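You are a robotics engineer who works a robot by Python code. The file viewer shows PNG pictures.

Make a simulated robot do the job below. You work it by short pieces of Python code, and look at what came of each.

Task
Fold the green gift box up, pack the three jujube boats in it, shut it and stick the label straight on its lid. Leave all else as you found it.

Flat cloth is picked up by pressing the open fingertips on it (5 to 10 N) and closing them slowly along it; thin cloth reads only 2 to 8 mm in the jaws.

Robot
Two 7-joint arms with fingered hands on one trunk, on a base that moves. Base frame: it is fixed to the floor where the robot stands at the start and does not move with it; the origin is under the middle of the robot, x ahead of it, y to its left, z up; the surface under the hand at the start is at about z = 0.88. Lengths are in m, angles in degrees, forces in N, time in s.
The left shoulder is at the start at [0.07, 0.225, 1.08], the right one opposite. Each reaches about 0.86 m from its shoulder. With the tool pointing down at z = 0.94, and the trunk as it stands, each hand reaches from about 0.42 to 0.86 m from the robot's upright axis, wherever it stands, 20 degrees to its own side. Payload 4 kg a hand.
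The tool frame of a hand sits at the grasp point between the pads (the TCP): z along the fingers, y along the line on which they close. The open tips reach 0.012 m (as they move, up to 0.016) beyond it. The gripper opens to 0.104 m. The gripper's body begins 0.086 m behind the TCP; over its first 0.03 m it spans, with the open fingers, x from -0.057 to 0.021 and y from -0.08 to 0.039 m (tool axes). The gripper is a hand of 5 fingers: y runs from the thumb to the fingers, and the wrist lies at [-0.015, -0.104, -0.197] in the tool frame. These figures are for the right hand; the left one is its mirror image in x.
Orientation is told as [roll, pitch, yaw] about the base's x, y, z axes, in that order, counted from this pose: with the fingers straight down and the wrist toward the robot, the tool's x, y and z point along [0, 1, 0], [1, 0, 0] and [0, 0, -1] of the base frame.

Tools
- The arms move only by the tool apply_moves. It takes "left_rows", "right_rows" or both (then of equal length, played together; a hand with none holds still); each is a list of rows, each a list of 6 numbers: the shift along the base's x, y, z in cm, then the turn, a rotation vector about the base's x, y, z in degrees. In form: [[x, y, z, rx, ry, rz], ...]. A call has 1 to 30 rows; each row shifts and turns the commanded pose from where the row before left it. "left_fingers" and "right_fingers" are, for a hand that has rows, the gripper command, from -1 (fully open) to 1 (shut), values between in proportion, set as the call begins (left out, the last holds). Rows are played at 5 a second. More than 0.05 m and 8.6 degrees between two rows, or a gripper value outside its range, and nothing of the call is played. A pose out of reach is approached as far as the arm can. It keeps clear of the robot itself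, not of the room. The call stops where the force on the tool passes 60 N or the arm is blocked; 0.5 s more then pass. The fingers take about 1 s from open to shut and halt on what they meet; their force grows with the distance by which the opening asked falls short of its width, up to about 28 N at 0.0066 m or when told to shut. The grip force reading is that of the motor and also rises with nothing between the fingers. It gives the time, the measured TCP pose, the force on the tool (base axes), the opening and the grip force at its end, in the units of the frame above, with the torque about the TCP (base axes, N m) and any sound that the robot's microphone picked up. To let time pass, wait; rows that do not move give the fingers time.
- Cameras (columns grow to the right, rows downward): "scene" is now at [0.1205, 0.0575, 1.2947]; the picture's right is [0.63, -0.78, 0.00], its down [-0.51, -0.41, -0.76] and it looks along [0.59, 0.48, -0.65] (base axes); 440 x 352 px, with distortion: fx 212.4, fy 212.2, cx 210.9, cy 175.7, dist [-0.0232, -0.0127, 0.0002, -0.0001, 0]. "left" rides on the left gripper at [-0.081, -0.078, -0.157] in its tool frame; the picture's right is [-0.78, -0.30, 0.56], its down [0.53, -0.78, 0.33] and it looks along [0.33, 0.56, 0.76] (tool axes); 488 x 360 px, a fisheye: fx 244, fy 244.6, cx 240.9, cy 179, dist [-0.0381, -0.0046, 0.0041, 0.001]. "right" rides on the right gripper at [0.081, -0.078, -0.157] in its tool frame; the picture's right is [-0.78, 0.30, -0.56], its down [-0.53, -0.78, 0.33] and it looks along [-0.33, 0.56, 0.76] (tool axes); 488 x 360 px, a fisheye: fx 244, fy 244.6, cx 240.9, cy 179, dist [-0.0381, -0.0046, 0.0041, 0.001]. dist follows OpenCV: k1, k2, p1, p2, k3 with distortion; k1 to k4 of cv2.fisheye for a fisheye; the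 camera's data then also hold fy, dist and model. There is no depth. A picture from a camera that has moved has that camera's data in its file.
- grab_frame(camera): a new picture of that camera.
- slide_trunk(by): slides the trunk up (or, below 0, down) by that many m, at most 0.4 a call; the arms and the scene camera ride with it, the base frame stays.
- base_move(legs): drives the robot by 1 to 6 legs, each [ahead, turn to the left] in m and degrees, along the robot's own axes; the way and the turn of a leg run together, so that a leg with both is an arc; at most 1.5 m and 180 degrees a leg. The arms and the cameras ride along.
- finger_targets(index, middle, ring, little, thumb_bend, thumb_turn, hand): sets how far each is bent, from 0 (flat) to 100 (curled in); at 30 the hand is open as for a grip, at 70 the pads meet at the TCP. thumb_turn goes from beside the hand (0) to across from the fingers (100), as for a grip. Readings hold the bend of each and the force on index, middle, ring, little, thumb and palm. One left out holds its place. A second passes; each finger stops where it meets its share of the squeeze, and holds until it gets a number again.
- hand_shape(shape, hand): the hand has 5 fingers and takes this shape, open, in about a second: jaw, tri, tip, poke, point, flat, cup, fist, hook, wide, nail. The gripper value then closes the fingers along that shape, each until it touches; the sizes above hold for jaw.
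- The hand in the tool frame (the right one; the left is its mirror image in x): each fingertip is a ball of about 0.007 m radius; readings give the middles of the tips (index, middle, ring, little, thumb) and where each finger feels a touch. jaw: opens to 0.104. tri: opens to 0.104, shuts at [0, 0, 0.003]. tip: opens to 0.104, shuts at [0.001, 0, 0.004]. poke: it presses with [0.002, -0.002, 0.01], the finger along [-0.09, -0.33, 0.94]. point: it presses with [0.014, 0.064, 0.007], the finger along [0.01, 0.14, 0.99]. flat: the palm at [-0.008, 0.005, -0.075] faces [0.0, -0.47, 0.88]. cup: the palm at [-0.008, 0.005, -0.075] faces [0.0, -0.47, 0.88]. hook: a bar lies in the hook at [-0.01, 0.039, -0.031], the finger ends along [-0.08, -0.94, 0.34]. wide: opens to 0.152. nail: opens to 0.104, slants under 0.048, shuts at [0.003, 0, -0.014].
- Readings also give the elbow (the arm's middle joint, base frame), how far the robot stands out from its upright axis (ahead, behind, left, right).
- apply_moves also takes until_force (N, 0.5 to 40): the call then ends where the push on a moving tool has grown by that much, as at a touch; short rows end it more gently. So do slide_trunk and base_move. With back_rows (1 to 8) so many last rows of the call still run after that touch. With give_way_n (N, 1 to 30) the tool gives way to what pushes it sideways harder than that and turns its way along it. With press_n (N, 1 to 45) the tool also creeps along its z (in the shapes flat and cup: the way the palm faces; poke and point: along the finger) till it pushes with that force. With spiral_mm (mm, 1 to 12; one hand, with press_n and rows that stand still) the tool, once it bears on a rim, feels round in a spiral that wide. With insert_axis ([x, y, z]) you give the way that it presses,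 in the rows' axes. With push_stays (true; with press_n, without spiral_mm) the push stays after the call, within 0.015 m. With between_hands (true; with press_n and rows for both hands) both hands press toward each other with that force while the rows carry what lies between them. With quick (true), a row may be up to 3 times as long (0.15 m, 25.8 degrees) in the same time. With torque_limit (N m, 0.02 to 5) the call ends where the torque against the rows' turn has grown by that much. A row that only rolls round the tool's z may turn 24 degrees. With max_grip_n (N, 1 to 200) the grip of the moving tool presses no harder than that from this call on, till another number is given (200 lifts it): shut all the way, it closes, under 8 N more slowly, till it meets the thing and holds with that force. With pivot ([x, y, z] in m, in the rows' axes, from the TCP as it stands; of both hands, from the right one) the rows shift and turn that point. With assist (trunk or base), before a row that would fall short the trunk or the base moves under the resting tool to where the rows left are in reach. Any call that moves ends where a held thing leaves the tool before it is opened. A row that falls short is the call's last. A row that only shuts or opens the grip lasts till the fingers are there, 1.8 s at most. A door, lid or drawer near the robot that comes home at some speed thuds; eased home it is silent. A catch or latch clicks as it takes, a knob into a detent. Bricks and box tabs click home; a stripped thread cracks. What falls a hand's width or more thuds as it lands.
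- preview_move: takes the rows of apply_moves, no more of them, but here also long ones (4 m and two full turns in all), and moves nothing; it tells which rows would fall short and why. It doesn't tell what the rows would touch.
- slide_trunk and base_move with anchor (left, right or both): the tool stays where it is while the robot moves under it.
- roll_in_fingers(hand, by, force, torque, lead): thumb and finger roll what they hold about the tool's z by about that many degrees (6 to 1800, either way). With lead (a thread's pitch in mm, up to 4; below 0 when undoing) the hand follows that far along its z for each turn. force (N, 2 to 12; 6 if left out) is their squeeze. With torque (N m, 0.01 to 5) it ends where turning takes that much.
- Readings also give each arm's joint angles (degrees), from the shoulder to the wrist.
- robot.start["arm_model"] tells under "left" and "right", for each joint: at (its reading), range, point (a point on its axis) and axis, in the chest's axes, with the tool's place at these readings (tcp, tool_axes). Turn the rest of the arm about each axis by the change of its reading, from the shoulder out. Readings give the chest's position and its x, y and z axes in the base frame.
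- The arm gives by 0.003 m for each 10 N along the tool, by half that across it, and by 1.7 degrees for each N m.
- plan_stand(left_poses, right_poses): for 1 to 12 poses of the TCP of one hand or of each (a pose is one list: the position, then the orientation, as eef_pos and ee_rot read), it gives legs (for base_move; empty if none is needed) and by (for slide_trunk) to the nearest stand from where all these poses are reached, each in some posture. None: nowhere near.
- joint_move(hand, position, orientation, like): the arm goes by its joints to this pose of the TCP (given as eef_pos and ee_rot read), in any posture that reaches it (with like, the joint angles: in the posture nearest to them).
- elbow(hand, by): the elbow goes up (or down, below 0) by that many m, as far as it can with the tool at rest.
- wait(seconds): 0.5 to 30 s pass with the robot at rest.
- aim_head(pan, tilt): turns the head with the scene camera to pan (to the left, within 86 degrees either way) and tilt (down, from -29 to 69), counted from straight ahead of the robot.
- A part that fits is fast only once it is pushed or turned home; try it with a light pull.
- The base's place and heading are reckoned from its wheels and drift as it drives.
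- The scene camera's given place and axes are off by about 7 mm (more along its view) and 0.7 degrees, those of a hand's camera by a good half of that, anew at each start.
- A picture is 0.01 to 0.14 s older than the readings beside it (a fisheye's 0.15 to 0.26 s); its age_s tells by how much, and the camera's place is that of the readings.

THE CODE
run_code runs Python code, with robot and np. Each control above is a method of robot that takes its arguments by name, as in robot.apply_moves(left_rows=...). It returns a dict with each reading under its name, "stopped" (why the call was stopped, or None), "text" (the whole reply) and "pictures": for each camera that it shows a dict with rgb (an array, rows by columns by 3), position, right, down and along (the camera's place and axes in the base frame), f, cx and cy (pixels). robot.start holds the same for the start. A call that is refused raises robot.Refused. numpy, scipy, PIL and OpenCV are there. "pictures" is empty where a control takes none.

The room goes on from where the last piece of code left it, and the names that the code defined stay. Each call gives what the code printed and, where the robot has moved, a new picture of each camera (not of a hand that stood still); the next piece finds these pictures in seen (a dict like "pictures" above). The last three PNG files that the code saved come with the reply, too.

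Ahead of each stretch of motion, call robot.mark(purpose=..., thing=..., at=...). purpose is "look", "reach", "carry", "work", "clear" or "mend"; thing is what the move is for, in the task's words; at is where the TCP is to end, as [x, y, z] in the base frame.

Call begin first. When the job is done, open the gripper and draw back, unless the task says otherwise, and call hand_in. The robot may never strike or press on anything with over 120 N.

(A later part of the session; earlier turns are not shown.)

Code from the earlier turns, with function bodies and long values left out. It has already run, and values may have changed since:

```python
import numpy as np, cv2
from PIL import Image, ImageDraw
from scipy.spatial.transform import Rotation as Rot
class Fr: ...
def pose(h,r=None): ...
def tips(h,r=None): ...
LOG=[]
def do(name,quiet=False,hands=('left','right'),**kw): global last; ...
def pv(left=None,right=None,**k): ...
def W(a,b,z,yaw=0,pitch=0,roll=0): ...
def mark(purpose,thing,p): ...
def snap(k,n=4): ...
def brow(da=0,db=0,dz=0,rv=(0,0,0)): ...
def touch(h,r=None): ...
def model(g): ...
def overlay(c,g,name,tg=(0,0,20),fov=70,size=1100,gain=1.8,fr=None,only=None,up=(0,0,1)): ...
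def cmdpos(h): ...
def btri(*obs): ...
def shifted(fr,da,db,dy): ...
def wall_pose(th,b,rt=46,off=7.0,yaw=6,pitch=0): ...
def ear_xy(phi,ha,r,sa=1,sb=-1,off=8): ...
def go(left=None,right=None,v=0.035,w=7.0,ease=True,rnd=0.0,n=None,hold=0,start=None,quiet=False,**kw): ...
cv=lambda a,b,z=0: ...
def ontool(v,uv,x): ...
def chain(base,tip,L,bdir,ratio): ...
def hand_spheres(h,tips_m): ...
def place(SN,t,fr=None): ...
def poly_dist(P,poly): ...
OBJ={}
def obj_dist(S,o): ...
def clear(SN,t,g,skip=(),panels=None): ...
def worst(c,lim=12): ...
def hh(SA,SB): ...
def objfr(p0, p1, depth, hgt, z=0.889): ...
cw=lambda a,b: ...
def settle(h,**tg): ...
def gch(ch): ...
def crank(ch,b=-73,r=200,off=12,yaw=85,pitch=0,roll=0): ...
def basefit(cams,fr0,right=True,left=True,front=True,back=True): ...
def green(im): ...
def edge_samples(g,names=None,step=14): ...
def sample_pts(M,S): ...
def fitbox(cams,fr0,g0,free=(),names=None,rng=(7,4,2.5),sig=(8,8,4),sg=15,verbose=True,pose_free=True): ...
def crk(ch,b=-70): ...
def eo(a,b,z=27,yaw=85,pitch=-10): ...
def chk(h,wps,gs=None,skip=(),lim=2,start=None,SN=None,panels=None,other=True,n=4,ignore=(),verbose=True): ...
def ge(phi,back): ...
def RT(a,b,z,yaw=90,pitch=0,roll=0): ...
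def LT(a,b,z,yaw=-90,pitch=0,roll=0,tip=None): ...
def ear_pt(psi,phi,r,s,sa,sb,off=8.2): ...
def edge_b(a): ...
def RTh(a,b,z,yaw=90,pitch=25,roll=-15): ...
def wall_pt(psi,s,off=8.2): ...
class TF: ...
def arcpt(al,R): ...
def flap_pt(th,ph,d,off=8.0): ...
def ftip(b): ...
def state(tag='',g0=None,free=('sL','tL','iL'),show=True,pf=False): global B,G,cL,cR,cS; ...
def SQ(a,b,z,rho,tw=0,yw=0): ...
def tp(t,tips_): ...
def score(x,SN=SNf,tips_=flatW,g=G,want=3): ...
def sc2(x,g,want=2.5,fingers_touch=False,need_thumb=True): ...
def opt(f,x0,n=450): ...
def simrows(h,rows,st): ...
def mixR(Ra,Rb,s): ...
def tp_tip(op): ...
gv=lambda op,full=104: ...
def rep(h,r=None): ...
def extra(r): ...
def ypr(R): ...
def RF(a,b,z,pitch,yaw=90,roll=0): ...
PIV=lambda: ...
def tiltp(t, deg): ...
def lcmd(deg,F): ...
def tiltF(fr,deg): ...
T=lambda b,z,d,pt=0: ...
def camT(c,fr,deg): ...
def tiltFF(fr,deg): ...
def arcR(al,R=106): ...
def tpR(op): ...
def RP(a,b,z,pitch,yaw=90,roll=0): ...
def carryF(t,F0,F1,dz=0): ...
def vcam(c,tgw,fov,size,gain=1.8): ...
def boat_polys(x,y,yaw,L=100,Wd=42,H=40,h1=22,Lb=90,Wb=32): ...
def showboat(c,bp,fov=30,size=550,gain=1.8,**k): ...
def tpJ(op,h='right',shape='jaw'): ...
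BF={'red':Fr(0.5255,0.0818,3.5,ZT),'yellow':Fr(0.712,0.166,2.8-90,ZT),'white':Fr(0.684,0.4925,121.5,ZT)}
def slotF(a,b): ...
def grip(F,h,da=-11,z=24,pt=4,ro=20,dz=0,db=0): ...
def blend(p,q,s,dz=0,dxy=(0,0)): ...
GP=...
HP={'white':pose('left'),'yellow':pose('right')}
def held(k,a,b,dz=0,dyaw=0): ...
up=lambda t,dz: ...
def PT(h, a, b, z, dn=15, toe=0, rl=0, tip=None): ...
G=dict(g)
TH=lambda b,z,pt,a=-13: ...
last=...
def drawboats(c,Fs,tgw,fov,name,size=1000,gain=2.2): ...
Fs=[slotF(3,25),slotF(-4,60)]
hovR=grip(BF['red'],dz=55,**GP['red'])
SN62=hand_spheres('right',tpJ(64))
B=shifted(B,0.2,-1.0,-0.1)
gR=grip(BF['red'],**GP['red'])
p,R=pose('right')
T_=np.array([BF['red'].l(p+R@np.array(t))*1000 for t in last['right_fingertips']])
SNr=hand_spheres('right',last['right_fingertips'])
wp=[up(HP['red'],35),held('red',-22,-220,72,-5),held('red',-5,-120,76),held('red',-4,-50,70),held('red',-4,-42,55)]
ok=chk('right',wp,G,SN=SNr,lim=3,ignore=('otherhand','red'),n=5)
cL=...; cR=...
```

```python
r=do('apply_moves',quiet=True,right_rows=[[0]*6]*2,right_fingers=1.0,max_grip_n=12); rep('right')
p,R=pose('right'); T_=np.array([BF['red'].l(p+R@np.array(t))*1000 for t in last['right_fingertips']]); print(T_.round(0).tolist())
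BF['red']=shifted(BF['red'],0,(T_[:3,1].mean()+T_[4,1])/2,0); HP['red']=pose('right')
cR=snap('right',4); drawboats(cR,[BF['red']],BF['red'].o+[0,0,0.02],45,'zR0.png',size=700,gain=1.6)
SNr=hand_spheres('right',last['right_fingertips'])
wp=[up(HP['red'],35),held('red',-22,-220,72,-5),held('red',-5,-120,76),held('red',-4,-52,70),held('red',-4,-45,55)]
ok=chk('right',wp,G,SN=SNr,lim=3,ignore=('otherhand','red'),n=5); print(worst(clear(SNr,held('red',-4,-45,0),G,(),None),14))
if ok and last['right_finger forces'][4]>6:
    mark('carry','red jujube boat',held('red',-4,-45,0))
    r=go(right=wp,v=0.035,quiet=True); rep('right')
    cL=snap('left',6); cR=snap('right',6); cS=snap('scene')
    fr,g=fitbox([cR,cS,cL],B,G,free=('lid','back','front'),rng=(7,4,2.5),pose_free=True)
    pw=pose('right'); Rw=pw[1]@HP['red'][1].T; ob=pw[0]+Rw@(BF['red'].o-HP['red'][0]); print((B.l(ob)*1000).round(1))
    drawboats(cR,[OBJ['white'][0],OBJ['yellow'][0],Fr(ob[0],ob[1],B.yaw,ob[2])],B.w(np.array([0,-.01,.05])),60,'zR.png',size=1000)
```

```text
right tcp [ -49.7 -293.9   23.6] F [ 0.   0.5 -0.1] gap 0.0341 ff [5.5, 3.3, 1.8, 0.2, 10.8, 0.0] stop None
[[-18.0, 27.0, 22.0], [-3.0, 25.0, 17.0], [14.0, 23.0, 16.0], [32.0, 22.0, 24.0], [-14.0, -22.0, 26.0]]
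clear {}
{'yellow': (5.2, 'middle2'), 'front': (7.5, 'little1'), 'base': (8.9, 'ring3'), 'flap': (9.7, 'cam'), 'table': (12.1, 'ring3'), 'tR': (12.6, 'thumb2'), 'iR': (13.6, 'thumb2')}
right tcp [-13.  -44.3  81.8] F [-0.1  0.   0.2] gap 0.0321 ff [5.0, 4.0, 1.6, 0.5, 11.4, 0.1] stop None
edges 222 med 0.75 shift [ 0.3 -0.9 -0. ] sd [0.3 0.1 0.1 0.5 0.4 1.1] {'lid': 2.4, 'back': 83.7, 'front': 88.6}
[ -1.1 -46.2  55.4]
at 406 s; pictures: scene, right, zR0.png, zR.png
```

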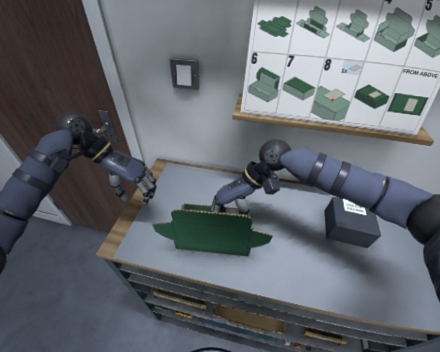

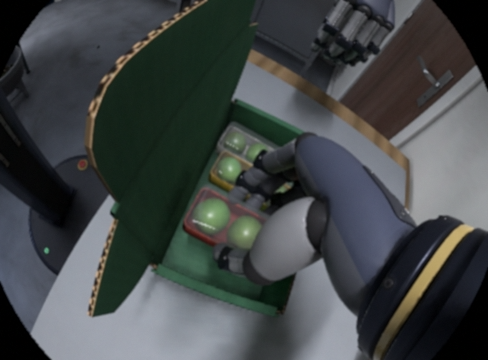

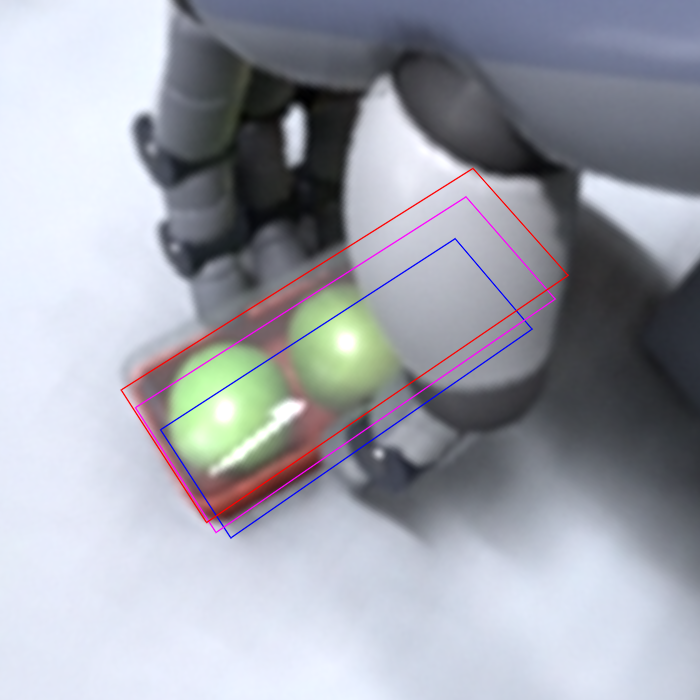

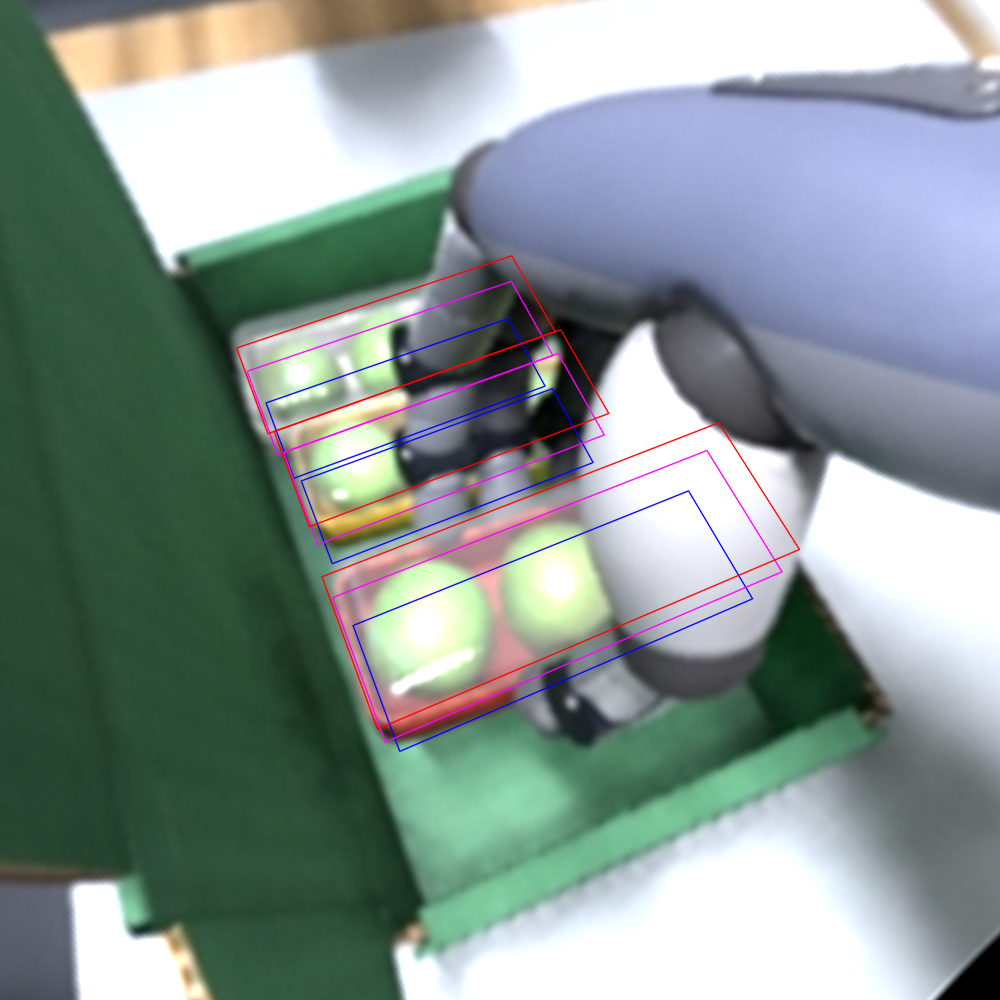

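```python
OBJ['white']=(slotF(-4,68),np.array([48.5,17.5,16.])); OBJ['yellow']=(slotF(0,33),np.array([48.5,17.5,16.]))
r=go(right=[held('red',-4.5,-43,30),held('red',-4.5,-42,6)],v=0.016,quiet=True); rep('right')
if abs(last['right_ft_force'][2])<2.5:
    r=robot.apply_moves(right_rows=[brow(dz=-2.5)]*4,until_force=2); last=r; LOG.append(('apply_moves',{},r)); rep('right')
    pw=pose('right'); Rw=pw[1]@HP['red'][1].T; ob=B.l(pw[0]+Rw@(BF['red'].o-HP['red'][0]))*1000; print('boat at',ob.round(1))
    if abs(ob[2])<3.5:
        OBJ['red']=(slotF(ob[0],ob[1]+1),np.array([48.5,17.5,16.]))
        mark('clear','red jujube boat',W(0,-200,130,90,0,0))
        r=do('apply_moves',quiet=True,right_rows=[[0]*6],right_fingers=gv(44)); rep('right')
```

```text
right tcp [-17.4 -37.2  31.7] F [-0.1 -0.2 -0.1] gap 0.0321 ff [5.2, 4.0, 1.7, 0.6, 11.4, 0.0] stop None
right tcp [-17.  -36.8  26.5] F [-0.9 -0.2  0.8] gap 0.0321 ff [5.6, 4.2, 1.6, 0.3, 11.8, 0.0] stop stopped in row 4 (right hand): the force on the tool changed by as much as was asked; the commanded pose now lies on the row's line, as far along as the tool got
boat at [ -4.7 -38.5   0.3]
right tcp [-16.7 -37.   26.1] F [ 0.3 -0.6  0.7] gap 0.0426 ff [0.0, 0.6, 0.0, 0.1, 0.1, 0.0] stop None
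at 410 s; pictures: scene, right
```

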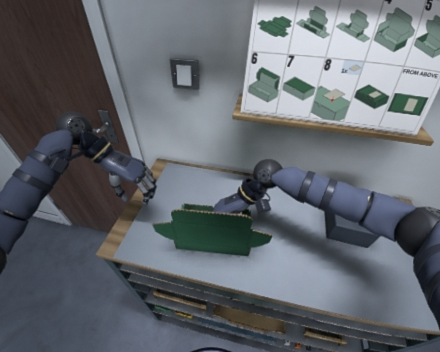

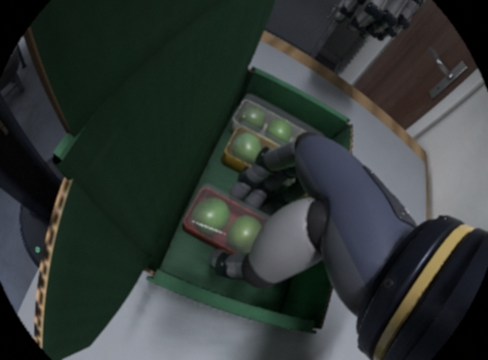

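```python
SNr=hand_spheres('right',last['right_fingertips']); p0=pose('right')
wp=[up(carryF(p0,B,shifted(B,0,-1,0)),35),up(carryF(p0,B,shifted(B,6,-10,0)),72),W(0,-125,112,90,2,16),W(10,-215,130,90,0,5)]
if chk('right',wp,G,SN=SNr,lim=0.5,ignore=('otherhand',),n=5):
    r=go(right=wp,v=0.03,quiet=True); rep('right')
    cL=snap('left',6); cR=snap('right',6); cS=snap('scene',6)
    fr,g=fitbox([cR,cS,cL],B,G,free=('lid','back','front','wL','wR'),rng=(7,4,2.5),pose_free=True)
    Fs=[OBJ[k][0] for k in ('white','yellow','red')]
    drawboats(cR,Fs,B.w(np.array([0,.0,.03])),42,'zR.png',size=1000); drawboats(cL,Fs,B.w(np.array([0,.0,.03])),42,'zL.png',size=1000)
```

```text
NOT CLEAR {'red': (-0.6, 'little3', 0), 'yellow': (2.2, 'middle2', 0), 'flap': (7.3, 'cam', 0), 'front': (11.4, 'little1', 0)}
at 410 s; pictures: none, as the robot has not moved
```

```python
wp=[up(carryF(p0,B,shifted(B,0,1.5,0)),14),up(carryF(p0,B,shifted(B,1,1.5,0)),40),up(carryF(p0,B,shifted(B,6,-10,0)),74),W(0,-125,112,90,2,16),W(10,-215,130,90,0,5)]
if chk('right',wp,G,SN=SNr,lim=-1,ignore=('otherhand',),n=5):
    r=go(right=wp,v=0.028,quiet=True); rep('right')
    cL=snap('left',6); cR=snap('right',6); cS=snap('scene',6)
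    fr,g=fitbox([cR,cS,cL],B,G,free=('lid','back','front','wL','wR'),rng=(7,4,2.5),pose_free=True)
    Fs=[OBJ[k][0] for k in ('white','yellow','red')]
    drawboats(cR,Fs,B.w(np.array([0,.0,.03])),42,'zR.png',size=1000); drawboats(cL,Fs,B.w(np.array([0,.0,.03])),42,'zL.png',size=1000)
```

```text
clear {'yellow': (-0.7, 'middle2', 0), 'red': (-0.1, 'little3', 0), 'flap': (5.7, 'cam', 0), 'base': (9.4, 'ring3', 0), 'front': (10.3, 'little1', 0)}
right tcp [   8.1 -216.2  128.9] F [-0.2  1.1 -0.2] gap 0.0434 ff [0.1, 0.0, 0.1, 0.0, 0.1, 0.1] stop None
edges 273 med 0.77 shift [ 1.1 -2.   0.4] sd [0.2 0.2 0.1 0.7 0.5 0.5 0.9 0.7] {'lid': 0.4, 'back': 84.1, 'front': 87.7, 'wL': -0.3, 'wR': -0.4}
at 413 s; pictures: scene, right, zR.png, zL.png
```

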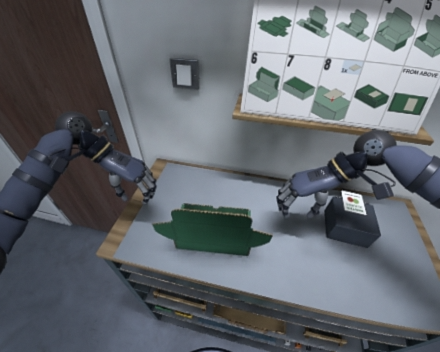

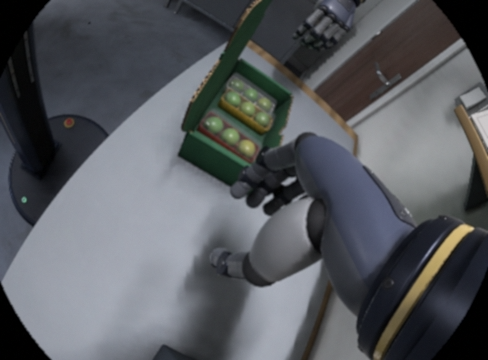

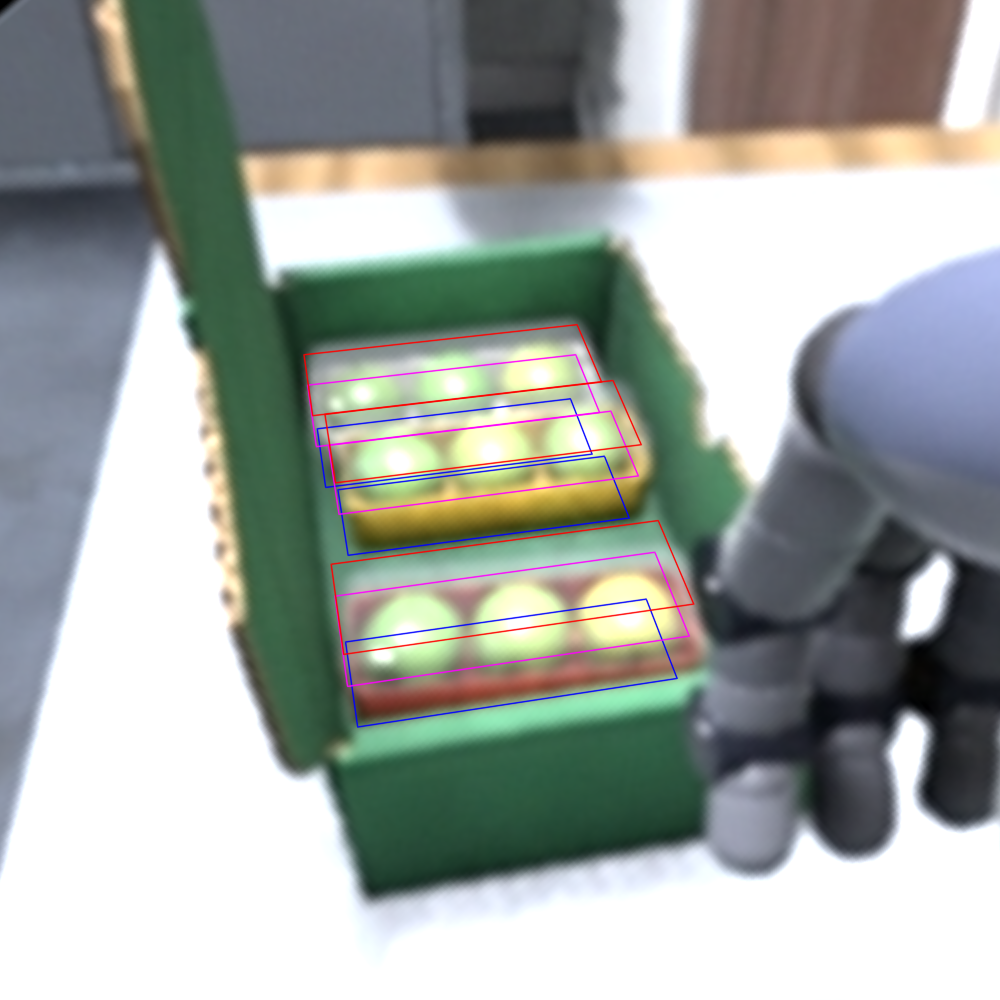

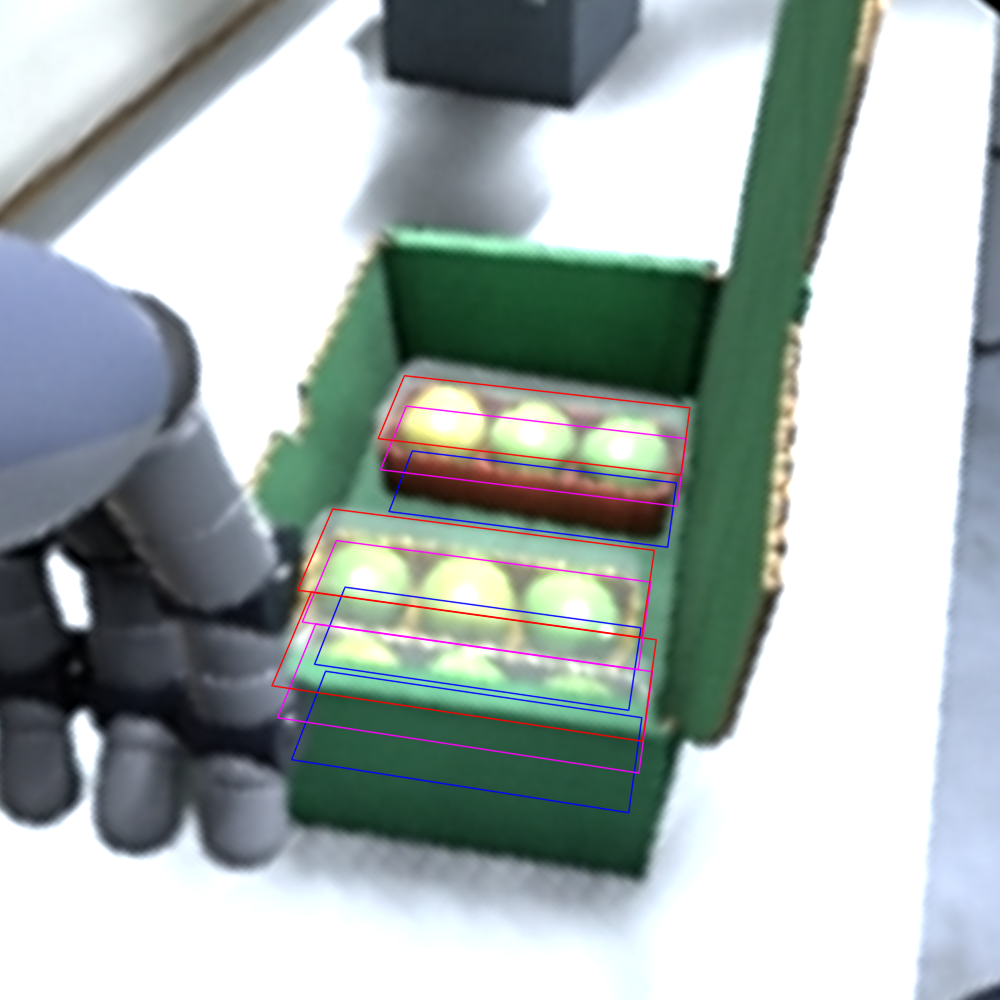

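```python
B=shifted(B,0.8,-1.2,0.2); G=dict(g); G.update(wL=0,wR=0,back=84,lid=0.5,front=88)
am=robot.start['arm_model']['left']; print(am['range'])
QT=lambda h:np.array([0.014*(1 if h=='right' else -1),0.061,-0.014])
def PQ(h,a,b,z,dn=10,toe=0,rl=0): return PT(h,a,b*(1 if h=='left' else -1),z,dn,toe,rl,tip=QT(h))
Rb0=Fr(*last['robot x, y, heading'],0)
def rel(t,back,turn):   # pose as the robot would see it after the base move, put into today's frame
    o=Rb0.w(np.array([-back,0,0])); Rb1=Fr(o[0],o[1],Rb0.yaw+turn,0); return carryF(t,Rb1,Rb0)
def rows_of(p0,path): return [[float(x) for x in np.r_[(q[0]-p[0])*100,Rot.from_matrix(q[1]@p[1].T).as_rotvec(degrees=True)]] for p,q in zip([p0]+path[:-1],path)]
for back in (0.12,0.17):
  for rl in (0,20):
    for h in ('left','right'):
        P=[PQ(h,-80,175,135,10,-20,rl),PQ(h,-45,141,135,10,-15,rl),PQ(h,-18,100,135,10,-8,rl),PQ(h,45,100,85,22,-8,rl)]
        P=[rel(p,back,-3) for p in P]; p0=pose(h)
        print(back,rl,h,robot.preview_move(**{h+'_rows':rows_of(p0,[blend(p0,P[0],0.5)]+P)})['text'].split('\n')[0][:230])
```

```text
[[-66.0, 170.0], [-23.0, 147.0], [-147.0, 147.0], [2.0, 144.0], [-164.0, 164.0], [-115.0, 115.0], [-172.0, 172.0]]
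0.12 0 left every row is in reach
0.12 0 right every row is in reach
0.12 20 left every row is in reach
0.12 20 right every row is in reach
0.17 0 left every row is in reach
0.17 0 right every row is in reach
0.17 20 left every row is in reach
0.17 20 right every row is in reach
at 413 s; pictures: scene
```

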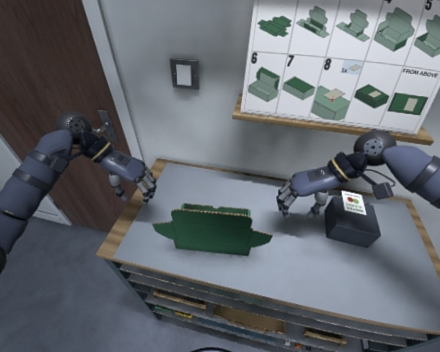

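```python
SB={h:PQ(h,-88,190,135,10,-20,10) for h in ('left','right')}
tgt={h:rel(SB[h],0.14,0) for h in SB}
paths={h:[blend(pose(h),tgt[h],0.5,8),tgt[h]] for h in SB}
ok=all([chk(h,paths[h],G,lim=8,n=6) for h in SB])
if ok and pv(left=paths['left'],right=paths['right'])['text'].startswith('every'):
    mark('reach','lid wings of the green gift box',SB['right'])
    r=go(left=paths['left'],right=paths['right'],v=0.03,w=7.5,quiet=True); rep('left'); rep('right')
    r=do('hand_shape',quiet=True,shape='point',hand='left'); r=do('hand_shape',quiet=True,shape='point',hand='right')
    print(last['left_fingertips'],last['left_bend'],last['right_fingertips'],last['right_bend'])
    print(last['left_joint angles'],last['right_joint angles'])
    for h in SB: print(h,tips(h)[0],chk(h,[SB[h]],G,lim=8,n=8))
```

```text
clear {}
clear {}
every row is in reach
left fingertips at the last pose, as now bent (base frame): [[0.516, 0.622, 1.039], [0.519, 0.619, 1.056], [0.521, 0.615, 1.072], [0.516, 0.606, 1.089], [0.489, 0.669, 1.058]]
right fingertips at the last pose, as now bent (base frame): [[0.607, 0.181, 1.04], [0.61, 0.186, 1.056], [0.611, 0.19, 1.073], [0.6, 0.196, 1.089], [0.601, 0.126, 1.06]]
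left tcp [ 48.4 262.3 160.4] F [-0.2 -0.9 -0.1] gap 0.0432 ff [0.1, 0.0, 0.0, 0.0, 0.1, 0.0] stop None
right tcp [  49.8 -232.6  163.4] F [0.2 0.6 0.3] gap 0.0434 ff [0.0, 0.0, 0.1, 0.0, 0.0, 0.0] stop None
[[-0.0141, 0.0622, 0.0], [0.0096, -0.0065, -0.0572], [0.0253, -0.0101, -0.0631], [0.0367, -0.0098, -0.0672], [-0.0182, 0.0314, -0.0272]] [29.0, 100.0, 100.0, 100.0, 99.0, 87.0] [[0.0135, 0.0635, 0.0003], [-0.0091, -0.0076, -0.0528], [-0.025, -0.0114, -0.0593], [-0.0373, -0.0104, -0.0595], [0.0185, 0.0326, -0.0266]] [28.0, 96.0, 97.0, 95.0, 98.0, 60.0]
[3.7, 51.3, -17.8, 126.4, 21.8, -33.2, -64.9] [41.7, 69.0, -73.7, 137.7, -18.5, -56.6, -6.8]
clear {}
left [ 64.  207.  132.3] True
clear {}
right [  66.1 -176.   135.7] True
at 419 s; pictures: scene, right, left
```

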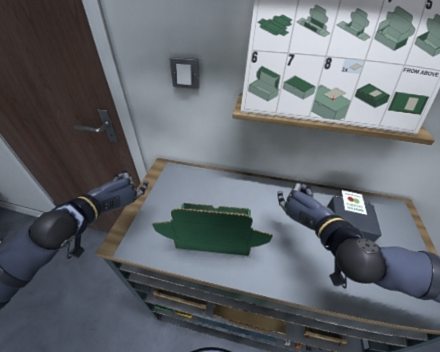

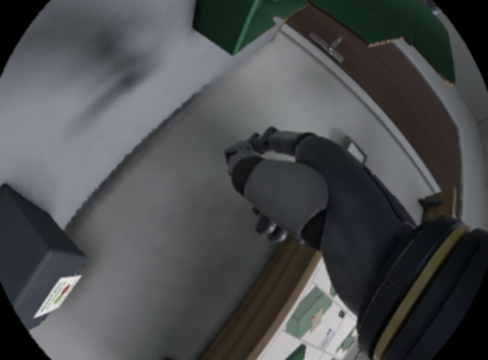

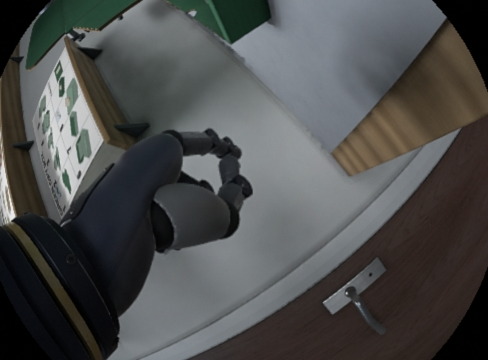

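```python
cLab2=snap('right',8); cLabS=snap('scene',8); Bpre=B
r=do('base_move',quiet=True,legs=[[-0.14,0]]); print(last['robot x, y, heading'],r['stopped'])
cL=snap('left',6); cR=snap('right',6); cS=snap('scene',6)
fr,g=fitbox([cR,cS,cL],B,G,free=('lid','back'),rng=(12,7,4,2.5),pose_free=True)
overlay(cL,g,'zL.png',tg=(-65,110,100),fov=70,fr=fr); overlay(cR,g,'zR.png',tg=(-65,-110,100),fov=70,fr=fr); overlay(cS,g,'zS.png',tg=(-40,0,100),fov=50,gain=1.4,size=1000,fr=fr)
print(tips('left')[0],tips('right')[0])
```

```text
[-0.093, 0.192, 17.7] None
edges 252 med 0.57 shift [ 1.4  4.1 -0.1] sd [0.3 0.2 0.1 1.1 0.8] {'lid': 2.0, 'back': 82.7}
[-78.7 194.  132.3] [ -77.4 -190.6  134.5]
at 421 s; pictures: scene, right, left, zL.png, zR.png, zS.png
```

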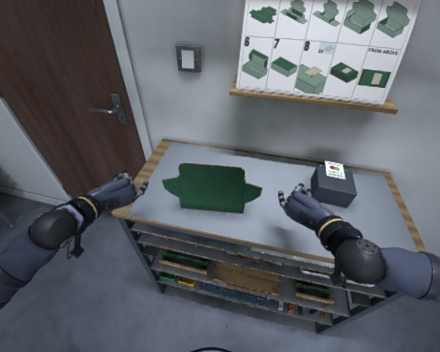

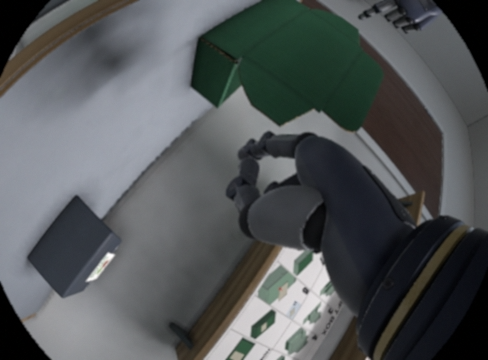

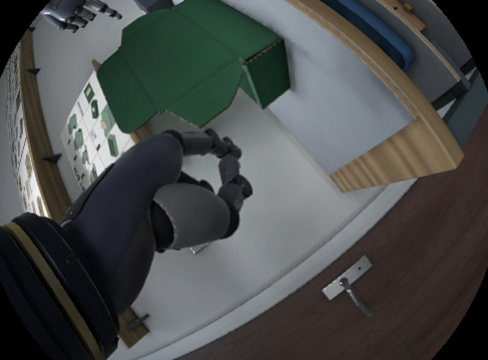

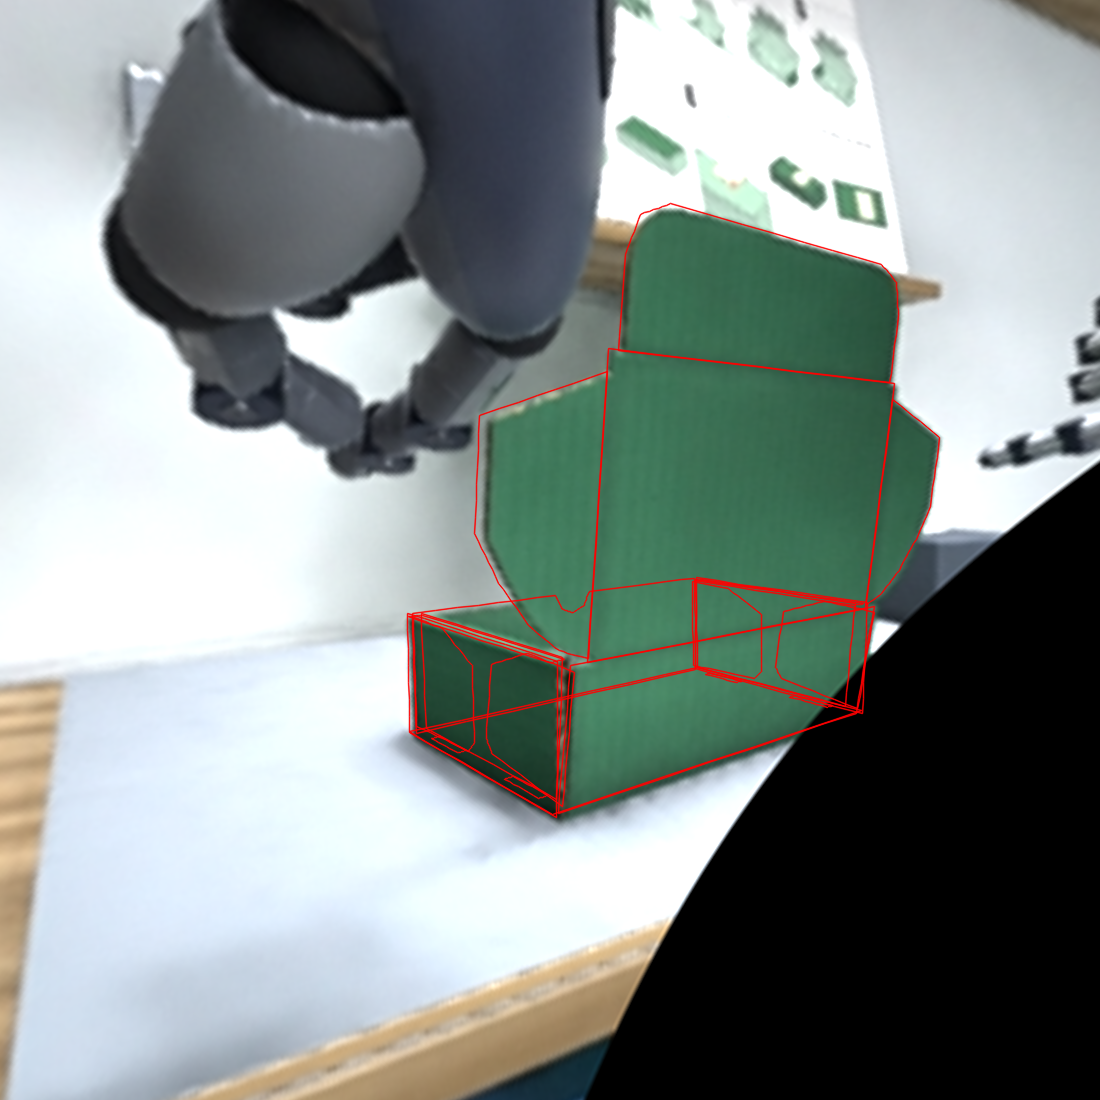

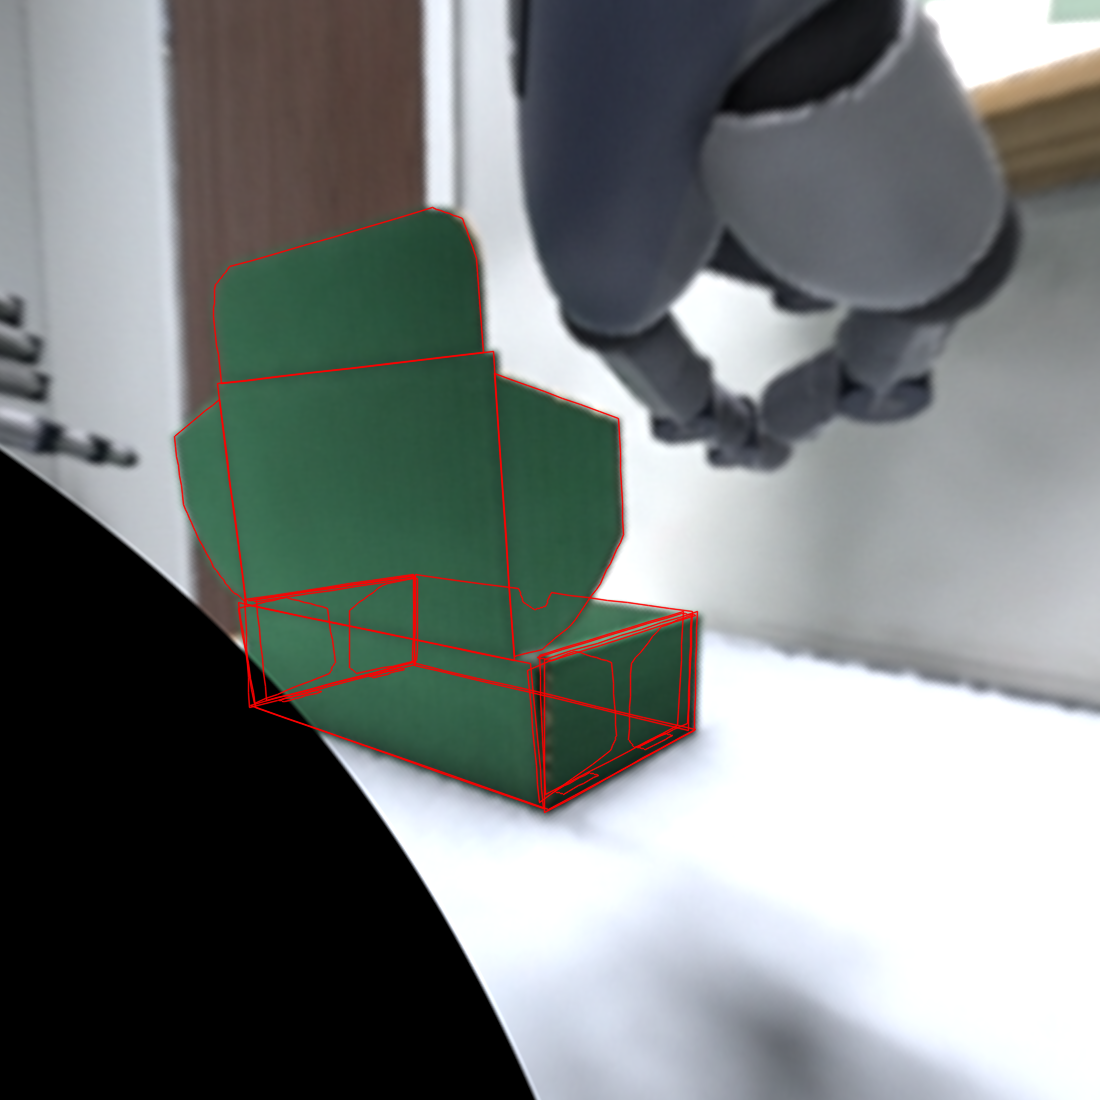

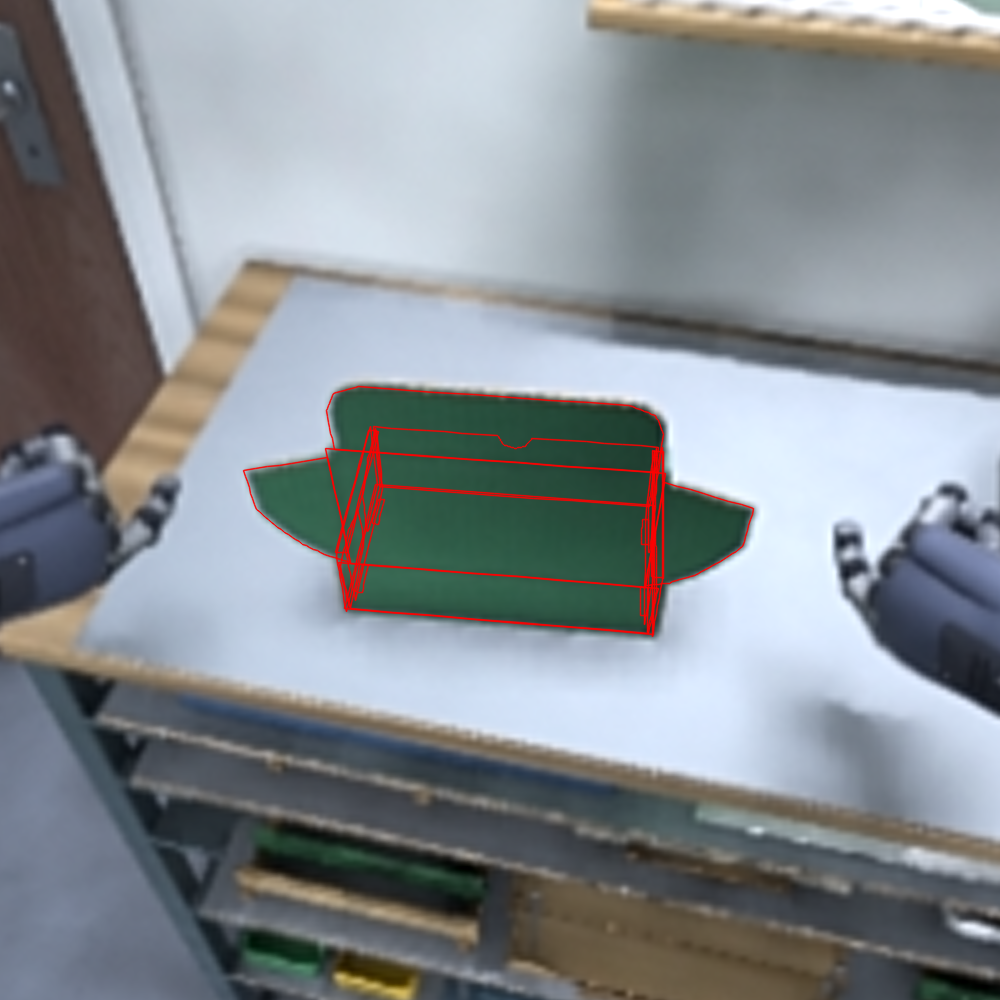

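```python
B=shifted(fr,0,-1.2,0); G=dict(g)
for k in ('white','yellow','red'): OBJ[k]=(Fr(*carryF((OBJ[k][0].o,np.eye(3)),Bpre,B)[0][:2],B.yaw,B.o[2]),OBJ[k][1])
SNp={h:hand_spheres(h,last[h+'_fingertips']) for h in ('left','right')}
S,N=SNp['right']; print([ (n,S[N==n][[0,-1]].round(1).tolist()) for n in ('index1','index2','index3')])
M=model(G); wl=np.array(M['wL']); wl=wl*(1000 if np.abs(wl).max()<1 else 1); print(wl.round(1))
a0=float(np.interp(135,wl[4:6,2],wl[4:6,0])); print(a0)
PW=[(a0-9,160,-20,0),(a0-2,152,-20,0),(a0+9,146.5,-20,13),(a0+26,141.5,-19,30),(a0+37,134,-17,45),(a0+45,124,-15,60),(a0+50,112.5,-13,75),(a0+52,101,-11,90)]
for a,b,toe,om in PW:
    p=PQ('right',a,b,135,10,toe,10); c=clear(SNp['right'],p,dict(G,wR=om,wL=om),(),None); print(round(a),b,om,worst(c,16))
```

```text
[('index1', [[13.0, 33.0, -80.0, 10.0], [13.0, 58.4, -41.7, 10.0]]), ('index2', [[13.0, 58.4, -41.7, 10.0], [13.0, 63.7, -16.3, 9.0]]), ('index3', [[13.0, 63.7, -16.3, 8.5], [13.0, 63.0, -0.3, 7.0]])]
[[-64.3  92.1  58.9]
 [-64.8 106.   63.9]
 [-65.8 120.   74.8]
 [-67.2 133.   90.8]
 [-68.8 143.  107.7]
 [-72.2 143.  144.5]
 [-73.8  92.1 161.5]]
-71.3318310983453
-80 160 0 {'wR': (7.3, 'index2')}
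-73 152 0 {'wR': (-3.2, 'index2')}
-62 146.5 13 {'wR': (-5.7, 'index2')}
-45 141.5 30 {'wR': (-7.1, 'index2')}
-34 134 45 {'wR': (-6.3, 'index2')}
-26 124 60 {'wR': (-5.5, 'index2')}
-21 112.5 75 {'wR': (-4.6, 'index2'), 'lid': (13.6, 'index1')}
-19 101 90 {'wR': (-3.6, 'index1'), 'lid': (5.3, 'index1'), 'flap': (7.4, 'palm')}
at 421 s; pictures: none, as the robot has not moved
```

```python
QT=lambda h:np.array([0.0135*(1 if h=='right' else -1),0.0635,-0.014])
PW=[(a0-10,160,-20,0),(a0-2,152,-20,0),(a0+8,147,-20,13),(a0+25,142,-19,30),(a0+36,134.5,-18,45),(a0+44,124.5,-16,60),(a0+49,113,-15,75),(a0+51,101,-14,90)]
for a,b,toe,om in PW: print(om,worst(clear(SNp['right'],PQ('right',a,b,135,10,toe,10),dict(G,wR=om,wL=om),(),None),12))
wp=lambda h,L:[PQ(h,a,b,135,10,toe,10) for a,b,toe,om in L]
mark('work','lid wings of the green gift box',wp('right',PW)[3])
r=go(left=wp('left',PW[:4]),right=wp('right',PW[:4]),v=0.009,quiet=True); rep('left'); rep('right'); print(touch('left'),touch('right'))
cL=snap('left',4); cR=snap('right',4); cS=snap('scene',4)
fr,g=fitbox([cR,cS,cL],B,dict(G,wL=28,wR=28),free=('lid','back','wL','wR'),rng=(14,9,4,2.5),pose_free=True)
overlay(cL,g,'zL.png',tg=(-55,110,110),fov=60,fr=fr,size=800); overlay(cR,g,'zR.png',tg=(-55,-110,110),fov=60,fr=fr,size=800); overlay(cS,g,'zS.png',tg=(-40,0,100),fov=45,gain=1.4,size=900,fr=fr)
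```

```text
0 {'wR': (10.3, 'index2')}
0 {'wR': (-0.7, 'index2')}
13 {'wR': (-2.6, 'index2')}
30 {'wR': (-3.7, 'index2')}
45 {'wR': (-3.1, 'index2')}
60 {'wR': (-2.4, 'index2')}
75 {'wR': (-1.5, 'index2')}
90 {'wR': (-2.5, 'index1'), 'lid': (4.5, 'index1'), 'flap': (6.7, 'palm')}
left tcp [-49.1 203.6 160.9] F [-1.2  4.7 -1. ] gap 0.096 ff [4.9, 0.0, 0.1, 0.1, 0.0, 0.0] stop None
right tcp [ -47.9 -206.6  162.1] F [-0.3 -4.8  0. ] gap 0.0959 ff [5.2, 0.1, 0.1, 0.1, 0.1, 0.0] stop None
[(0, 'box', [-57.1, 138.0, 139.1], 'rel', [-22.5, -12.2, 5.8])] [(0, 'box', [-54.7, -143.1, 140.1], 'rel', [-22.8, 11.5, 5.9])]
edges 187 med 0.59 shift [1.  0.7 0.6] sd [0.3 0.2 0.1 1.4 1.  1.3 1.2] {'lid': 10.9, 'back': 81.0, 'wL': 13.2, 'wR': 8.9}
at 423 s; pictures: scene, right, left, zL.png, zR.png, zS.png
```

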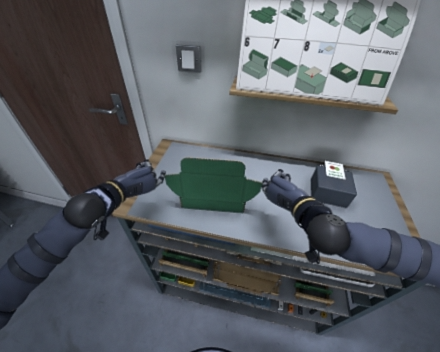

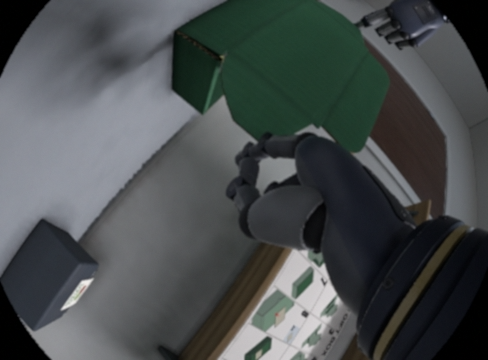

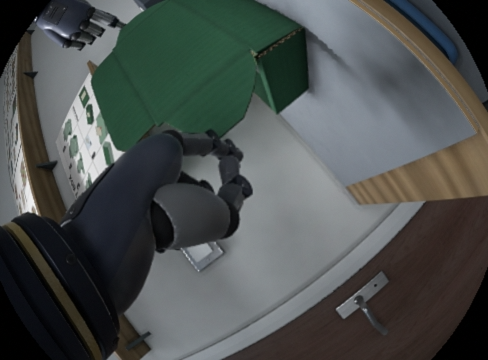

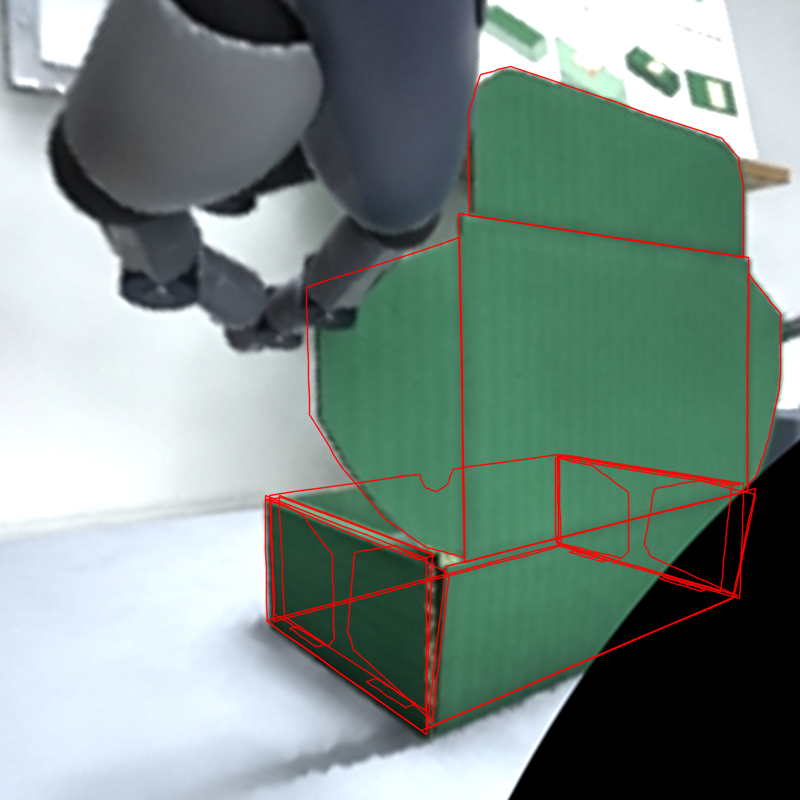

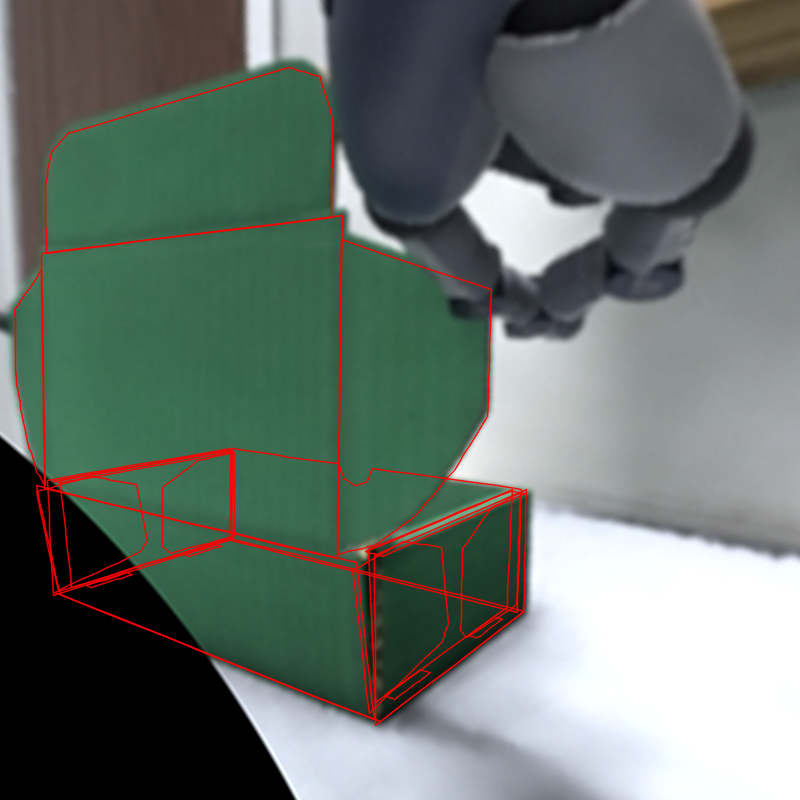

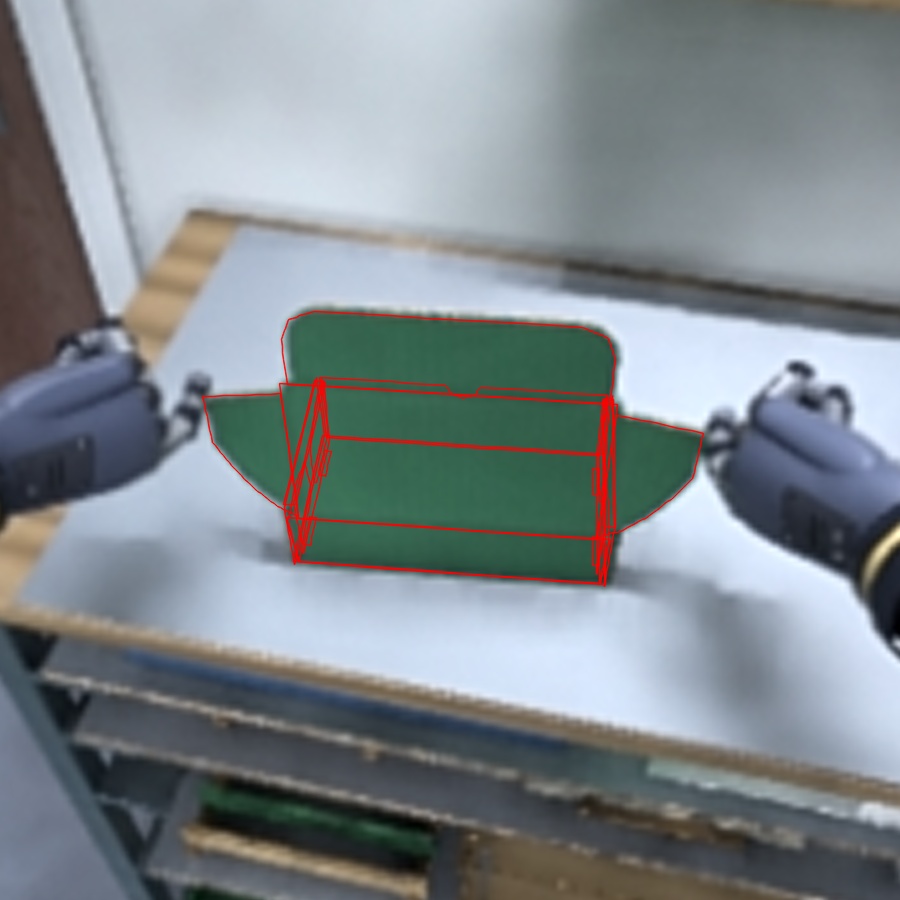

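```python
PW2=[(a0+34,138,-19,30),(a0+45,131,-18,45),(a0+55,122.5,-16,60)]
r=go(left=wp('left',PW2),right=wp('right',PW2),start='cmd',v=0.008,quiet=True); rep('left'); rep('right'); print(touch('left'),touch('right'))
def look(g0,free,tg=(-45,100,110),pf=True):
    global cL,cR,cS
    cL=snap('left',4); cR=snap('right',4); cS=snap('scene',4)
    fr,g=fitbox([cR,cS,cL],B,g0,free=free,rng=(14,9,4,2.5),pose_free=pf)
    overlay(cL,g,'zL.png',tg=tg,fov=60,fr=fr,size=800); overlay(cR,g,'zR.png',tg=(tg[0],-tg[1],tg[2]),fov=60,fr=fr,size=800); overlay(cS,g,'zS.png',tg=(-20,0,90),fov=40,gain=1.4,size=900,fr=fr)
    return fr,g
fr,g=look(dict(G,wL=55,wR=55),('lid','back','wL','wR'))
```

```text
left tcp [-13.5 183.7 160.9] F [-1.5  1.8 -0.1] gap 0.0 ff [1.3, 0.0, 0.0, 0.0, 0.0, 0.1] stop None
right tcp [ -15.3 -183.8  162.1] F [-0.1 -1.8  0. ] gap 0.0 ff [1.2, 0.1, 0.1, 0.1, 0.0, 0.0] stop None
[(0, 'box', [-25.3, 115.0, 139.1], 'rel', [-23.2, -8.3, 6.9])] [(0, 'box', [-25.3, -115.4, 139.1], 'rel', [-20.8, 8.5, 5.7])]
edges 225 med 0.81 shift [-0.9 -1.3 -0.2] sd [0.2 0.2 0.1 0.7 0.5 0.8 0.9] {'lid': 3.9, 'back': 82.6, 'wL': 62.4, 'wR': 68.2}
Traceback (most recent call last):
  File "code205", line 9, in <module>
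    fr,g=look(dict(G,wL=55,wR=55),('lid','back','wL','wR'))
         ~~~~^^^^^^^^^^^^^^^^^^^^^^^^^^^^^^^^^^^^^^^^^^^^^^
  File "code205", line 7, in look
    overlay(cL,g,'zL.png',tg=tg,fov=60,fr=fr,size=800); overlay(cR,g,'zR.png',tg=(tg[0],-tg[1],tg[2]),fov=60,fr=fr,size=800); overlay(cS,g,'zS.png',tg=(-20,0,90),fov=40,gain=1.4,size=900,fr=fr)
    ~~~~~~~^^^^^^^^^^^^^^^^^^^^^^^^^^^^^^^^^^^^^^^^^^^
TypeError: look() got an unexpected keyword argument 'size'
at 426 s; pictures: scene, right, left
```

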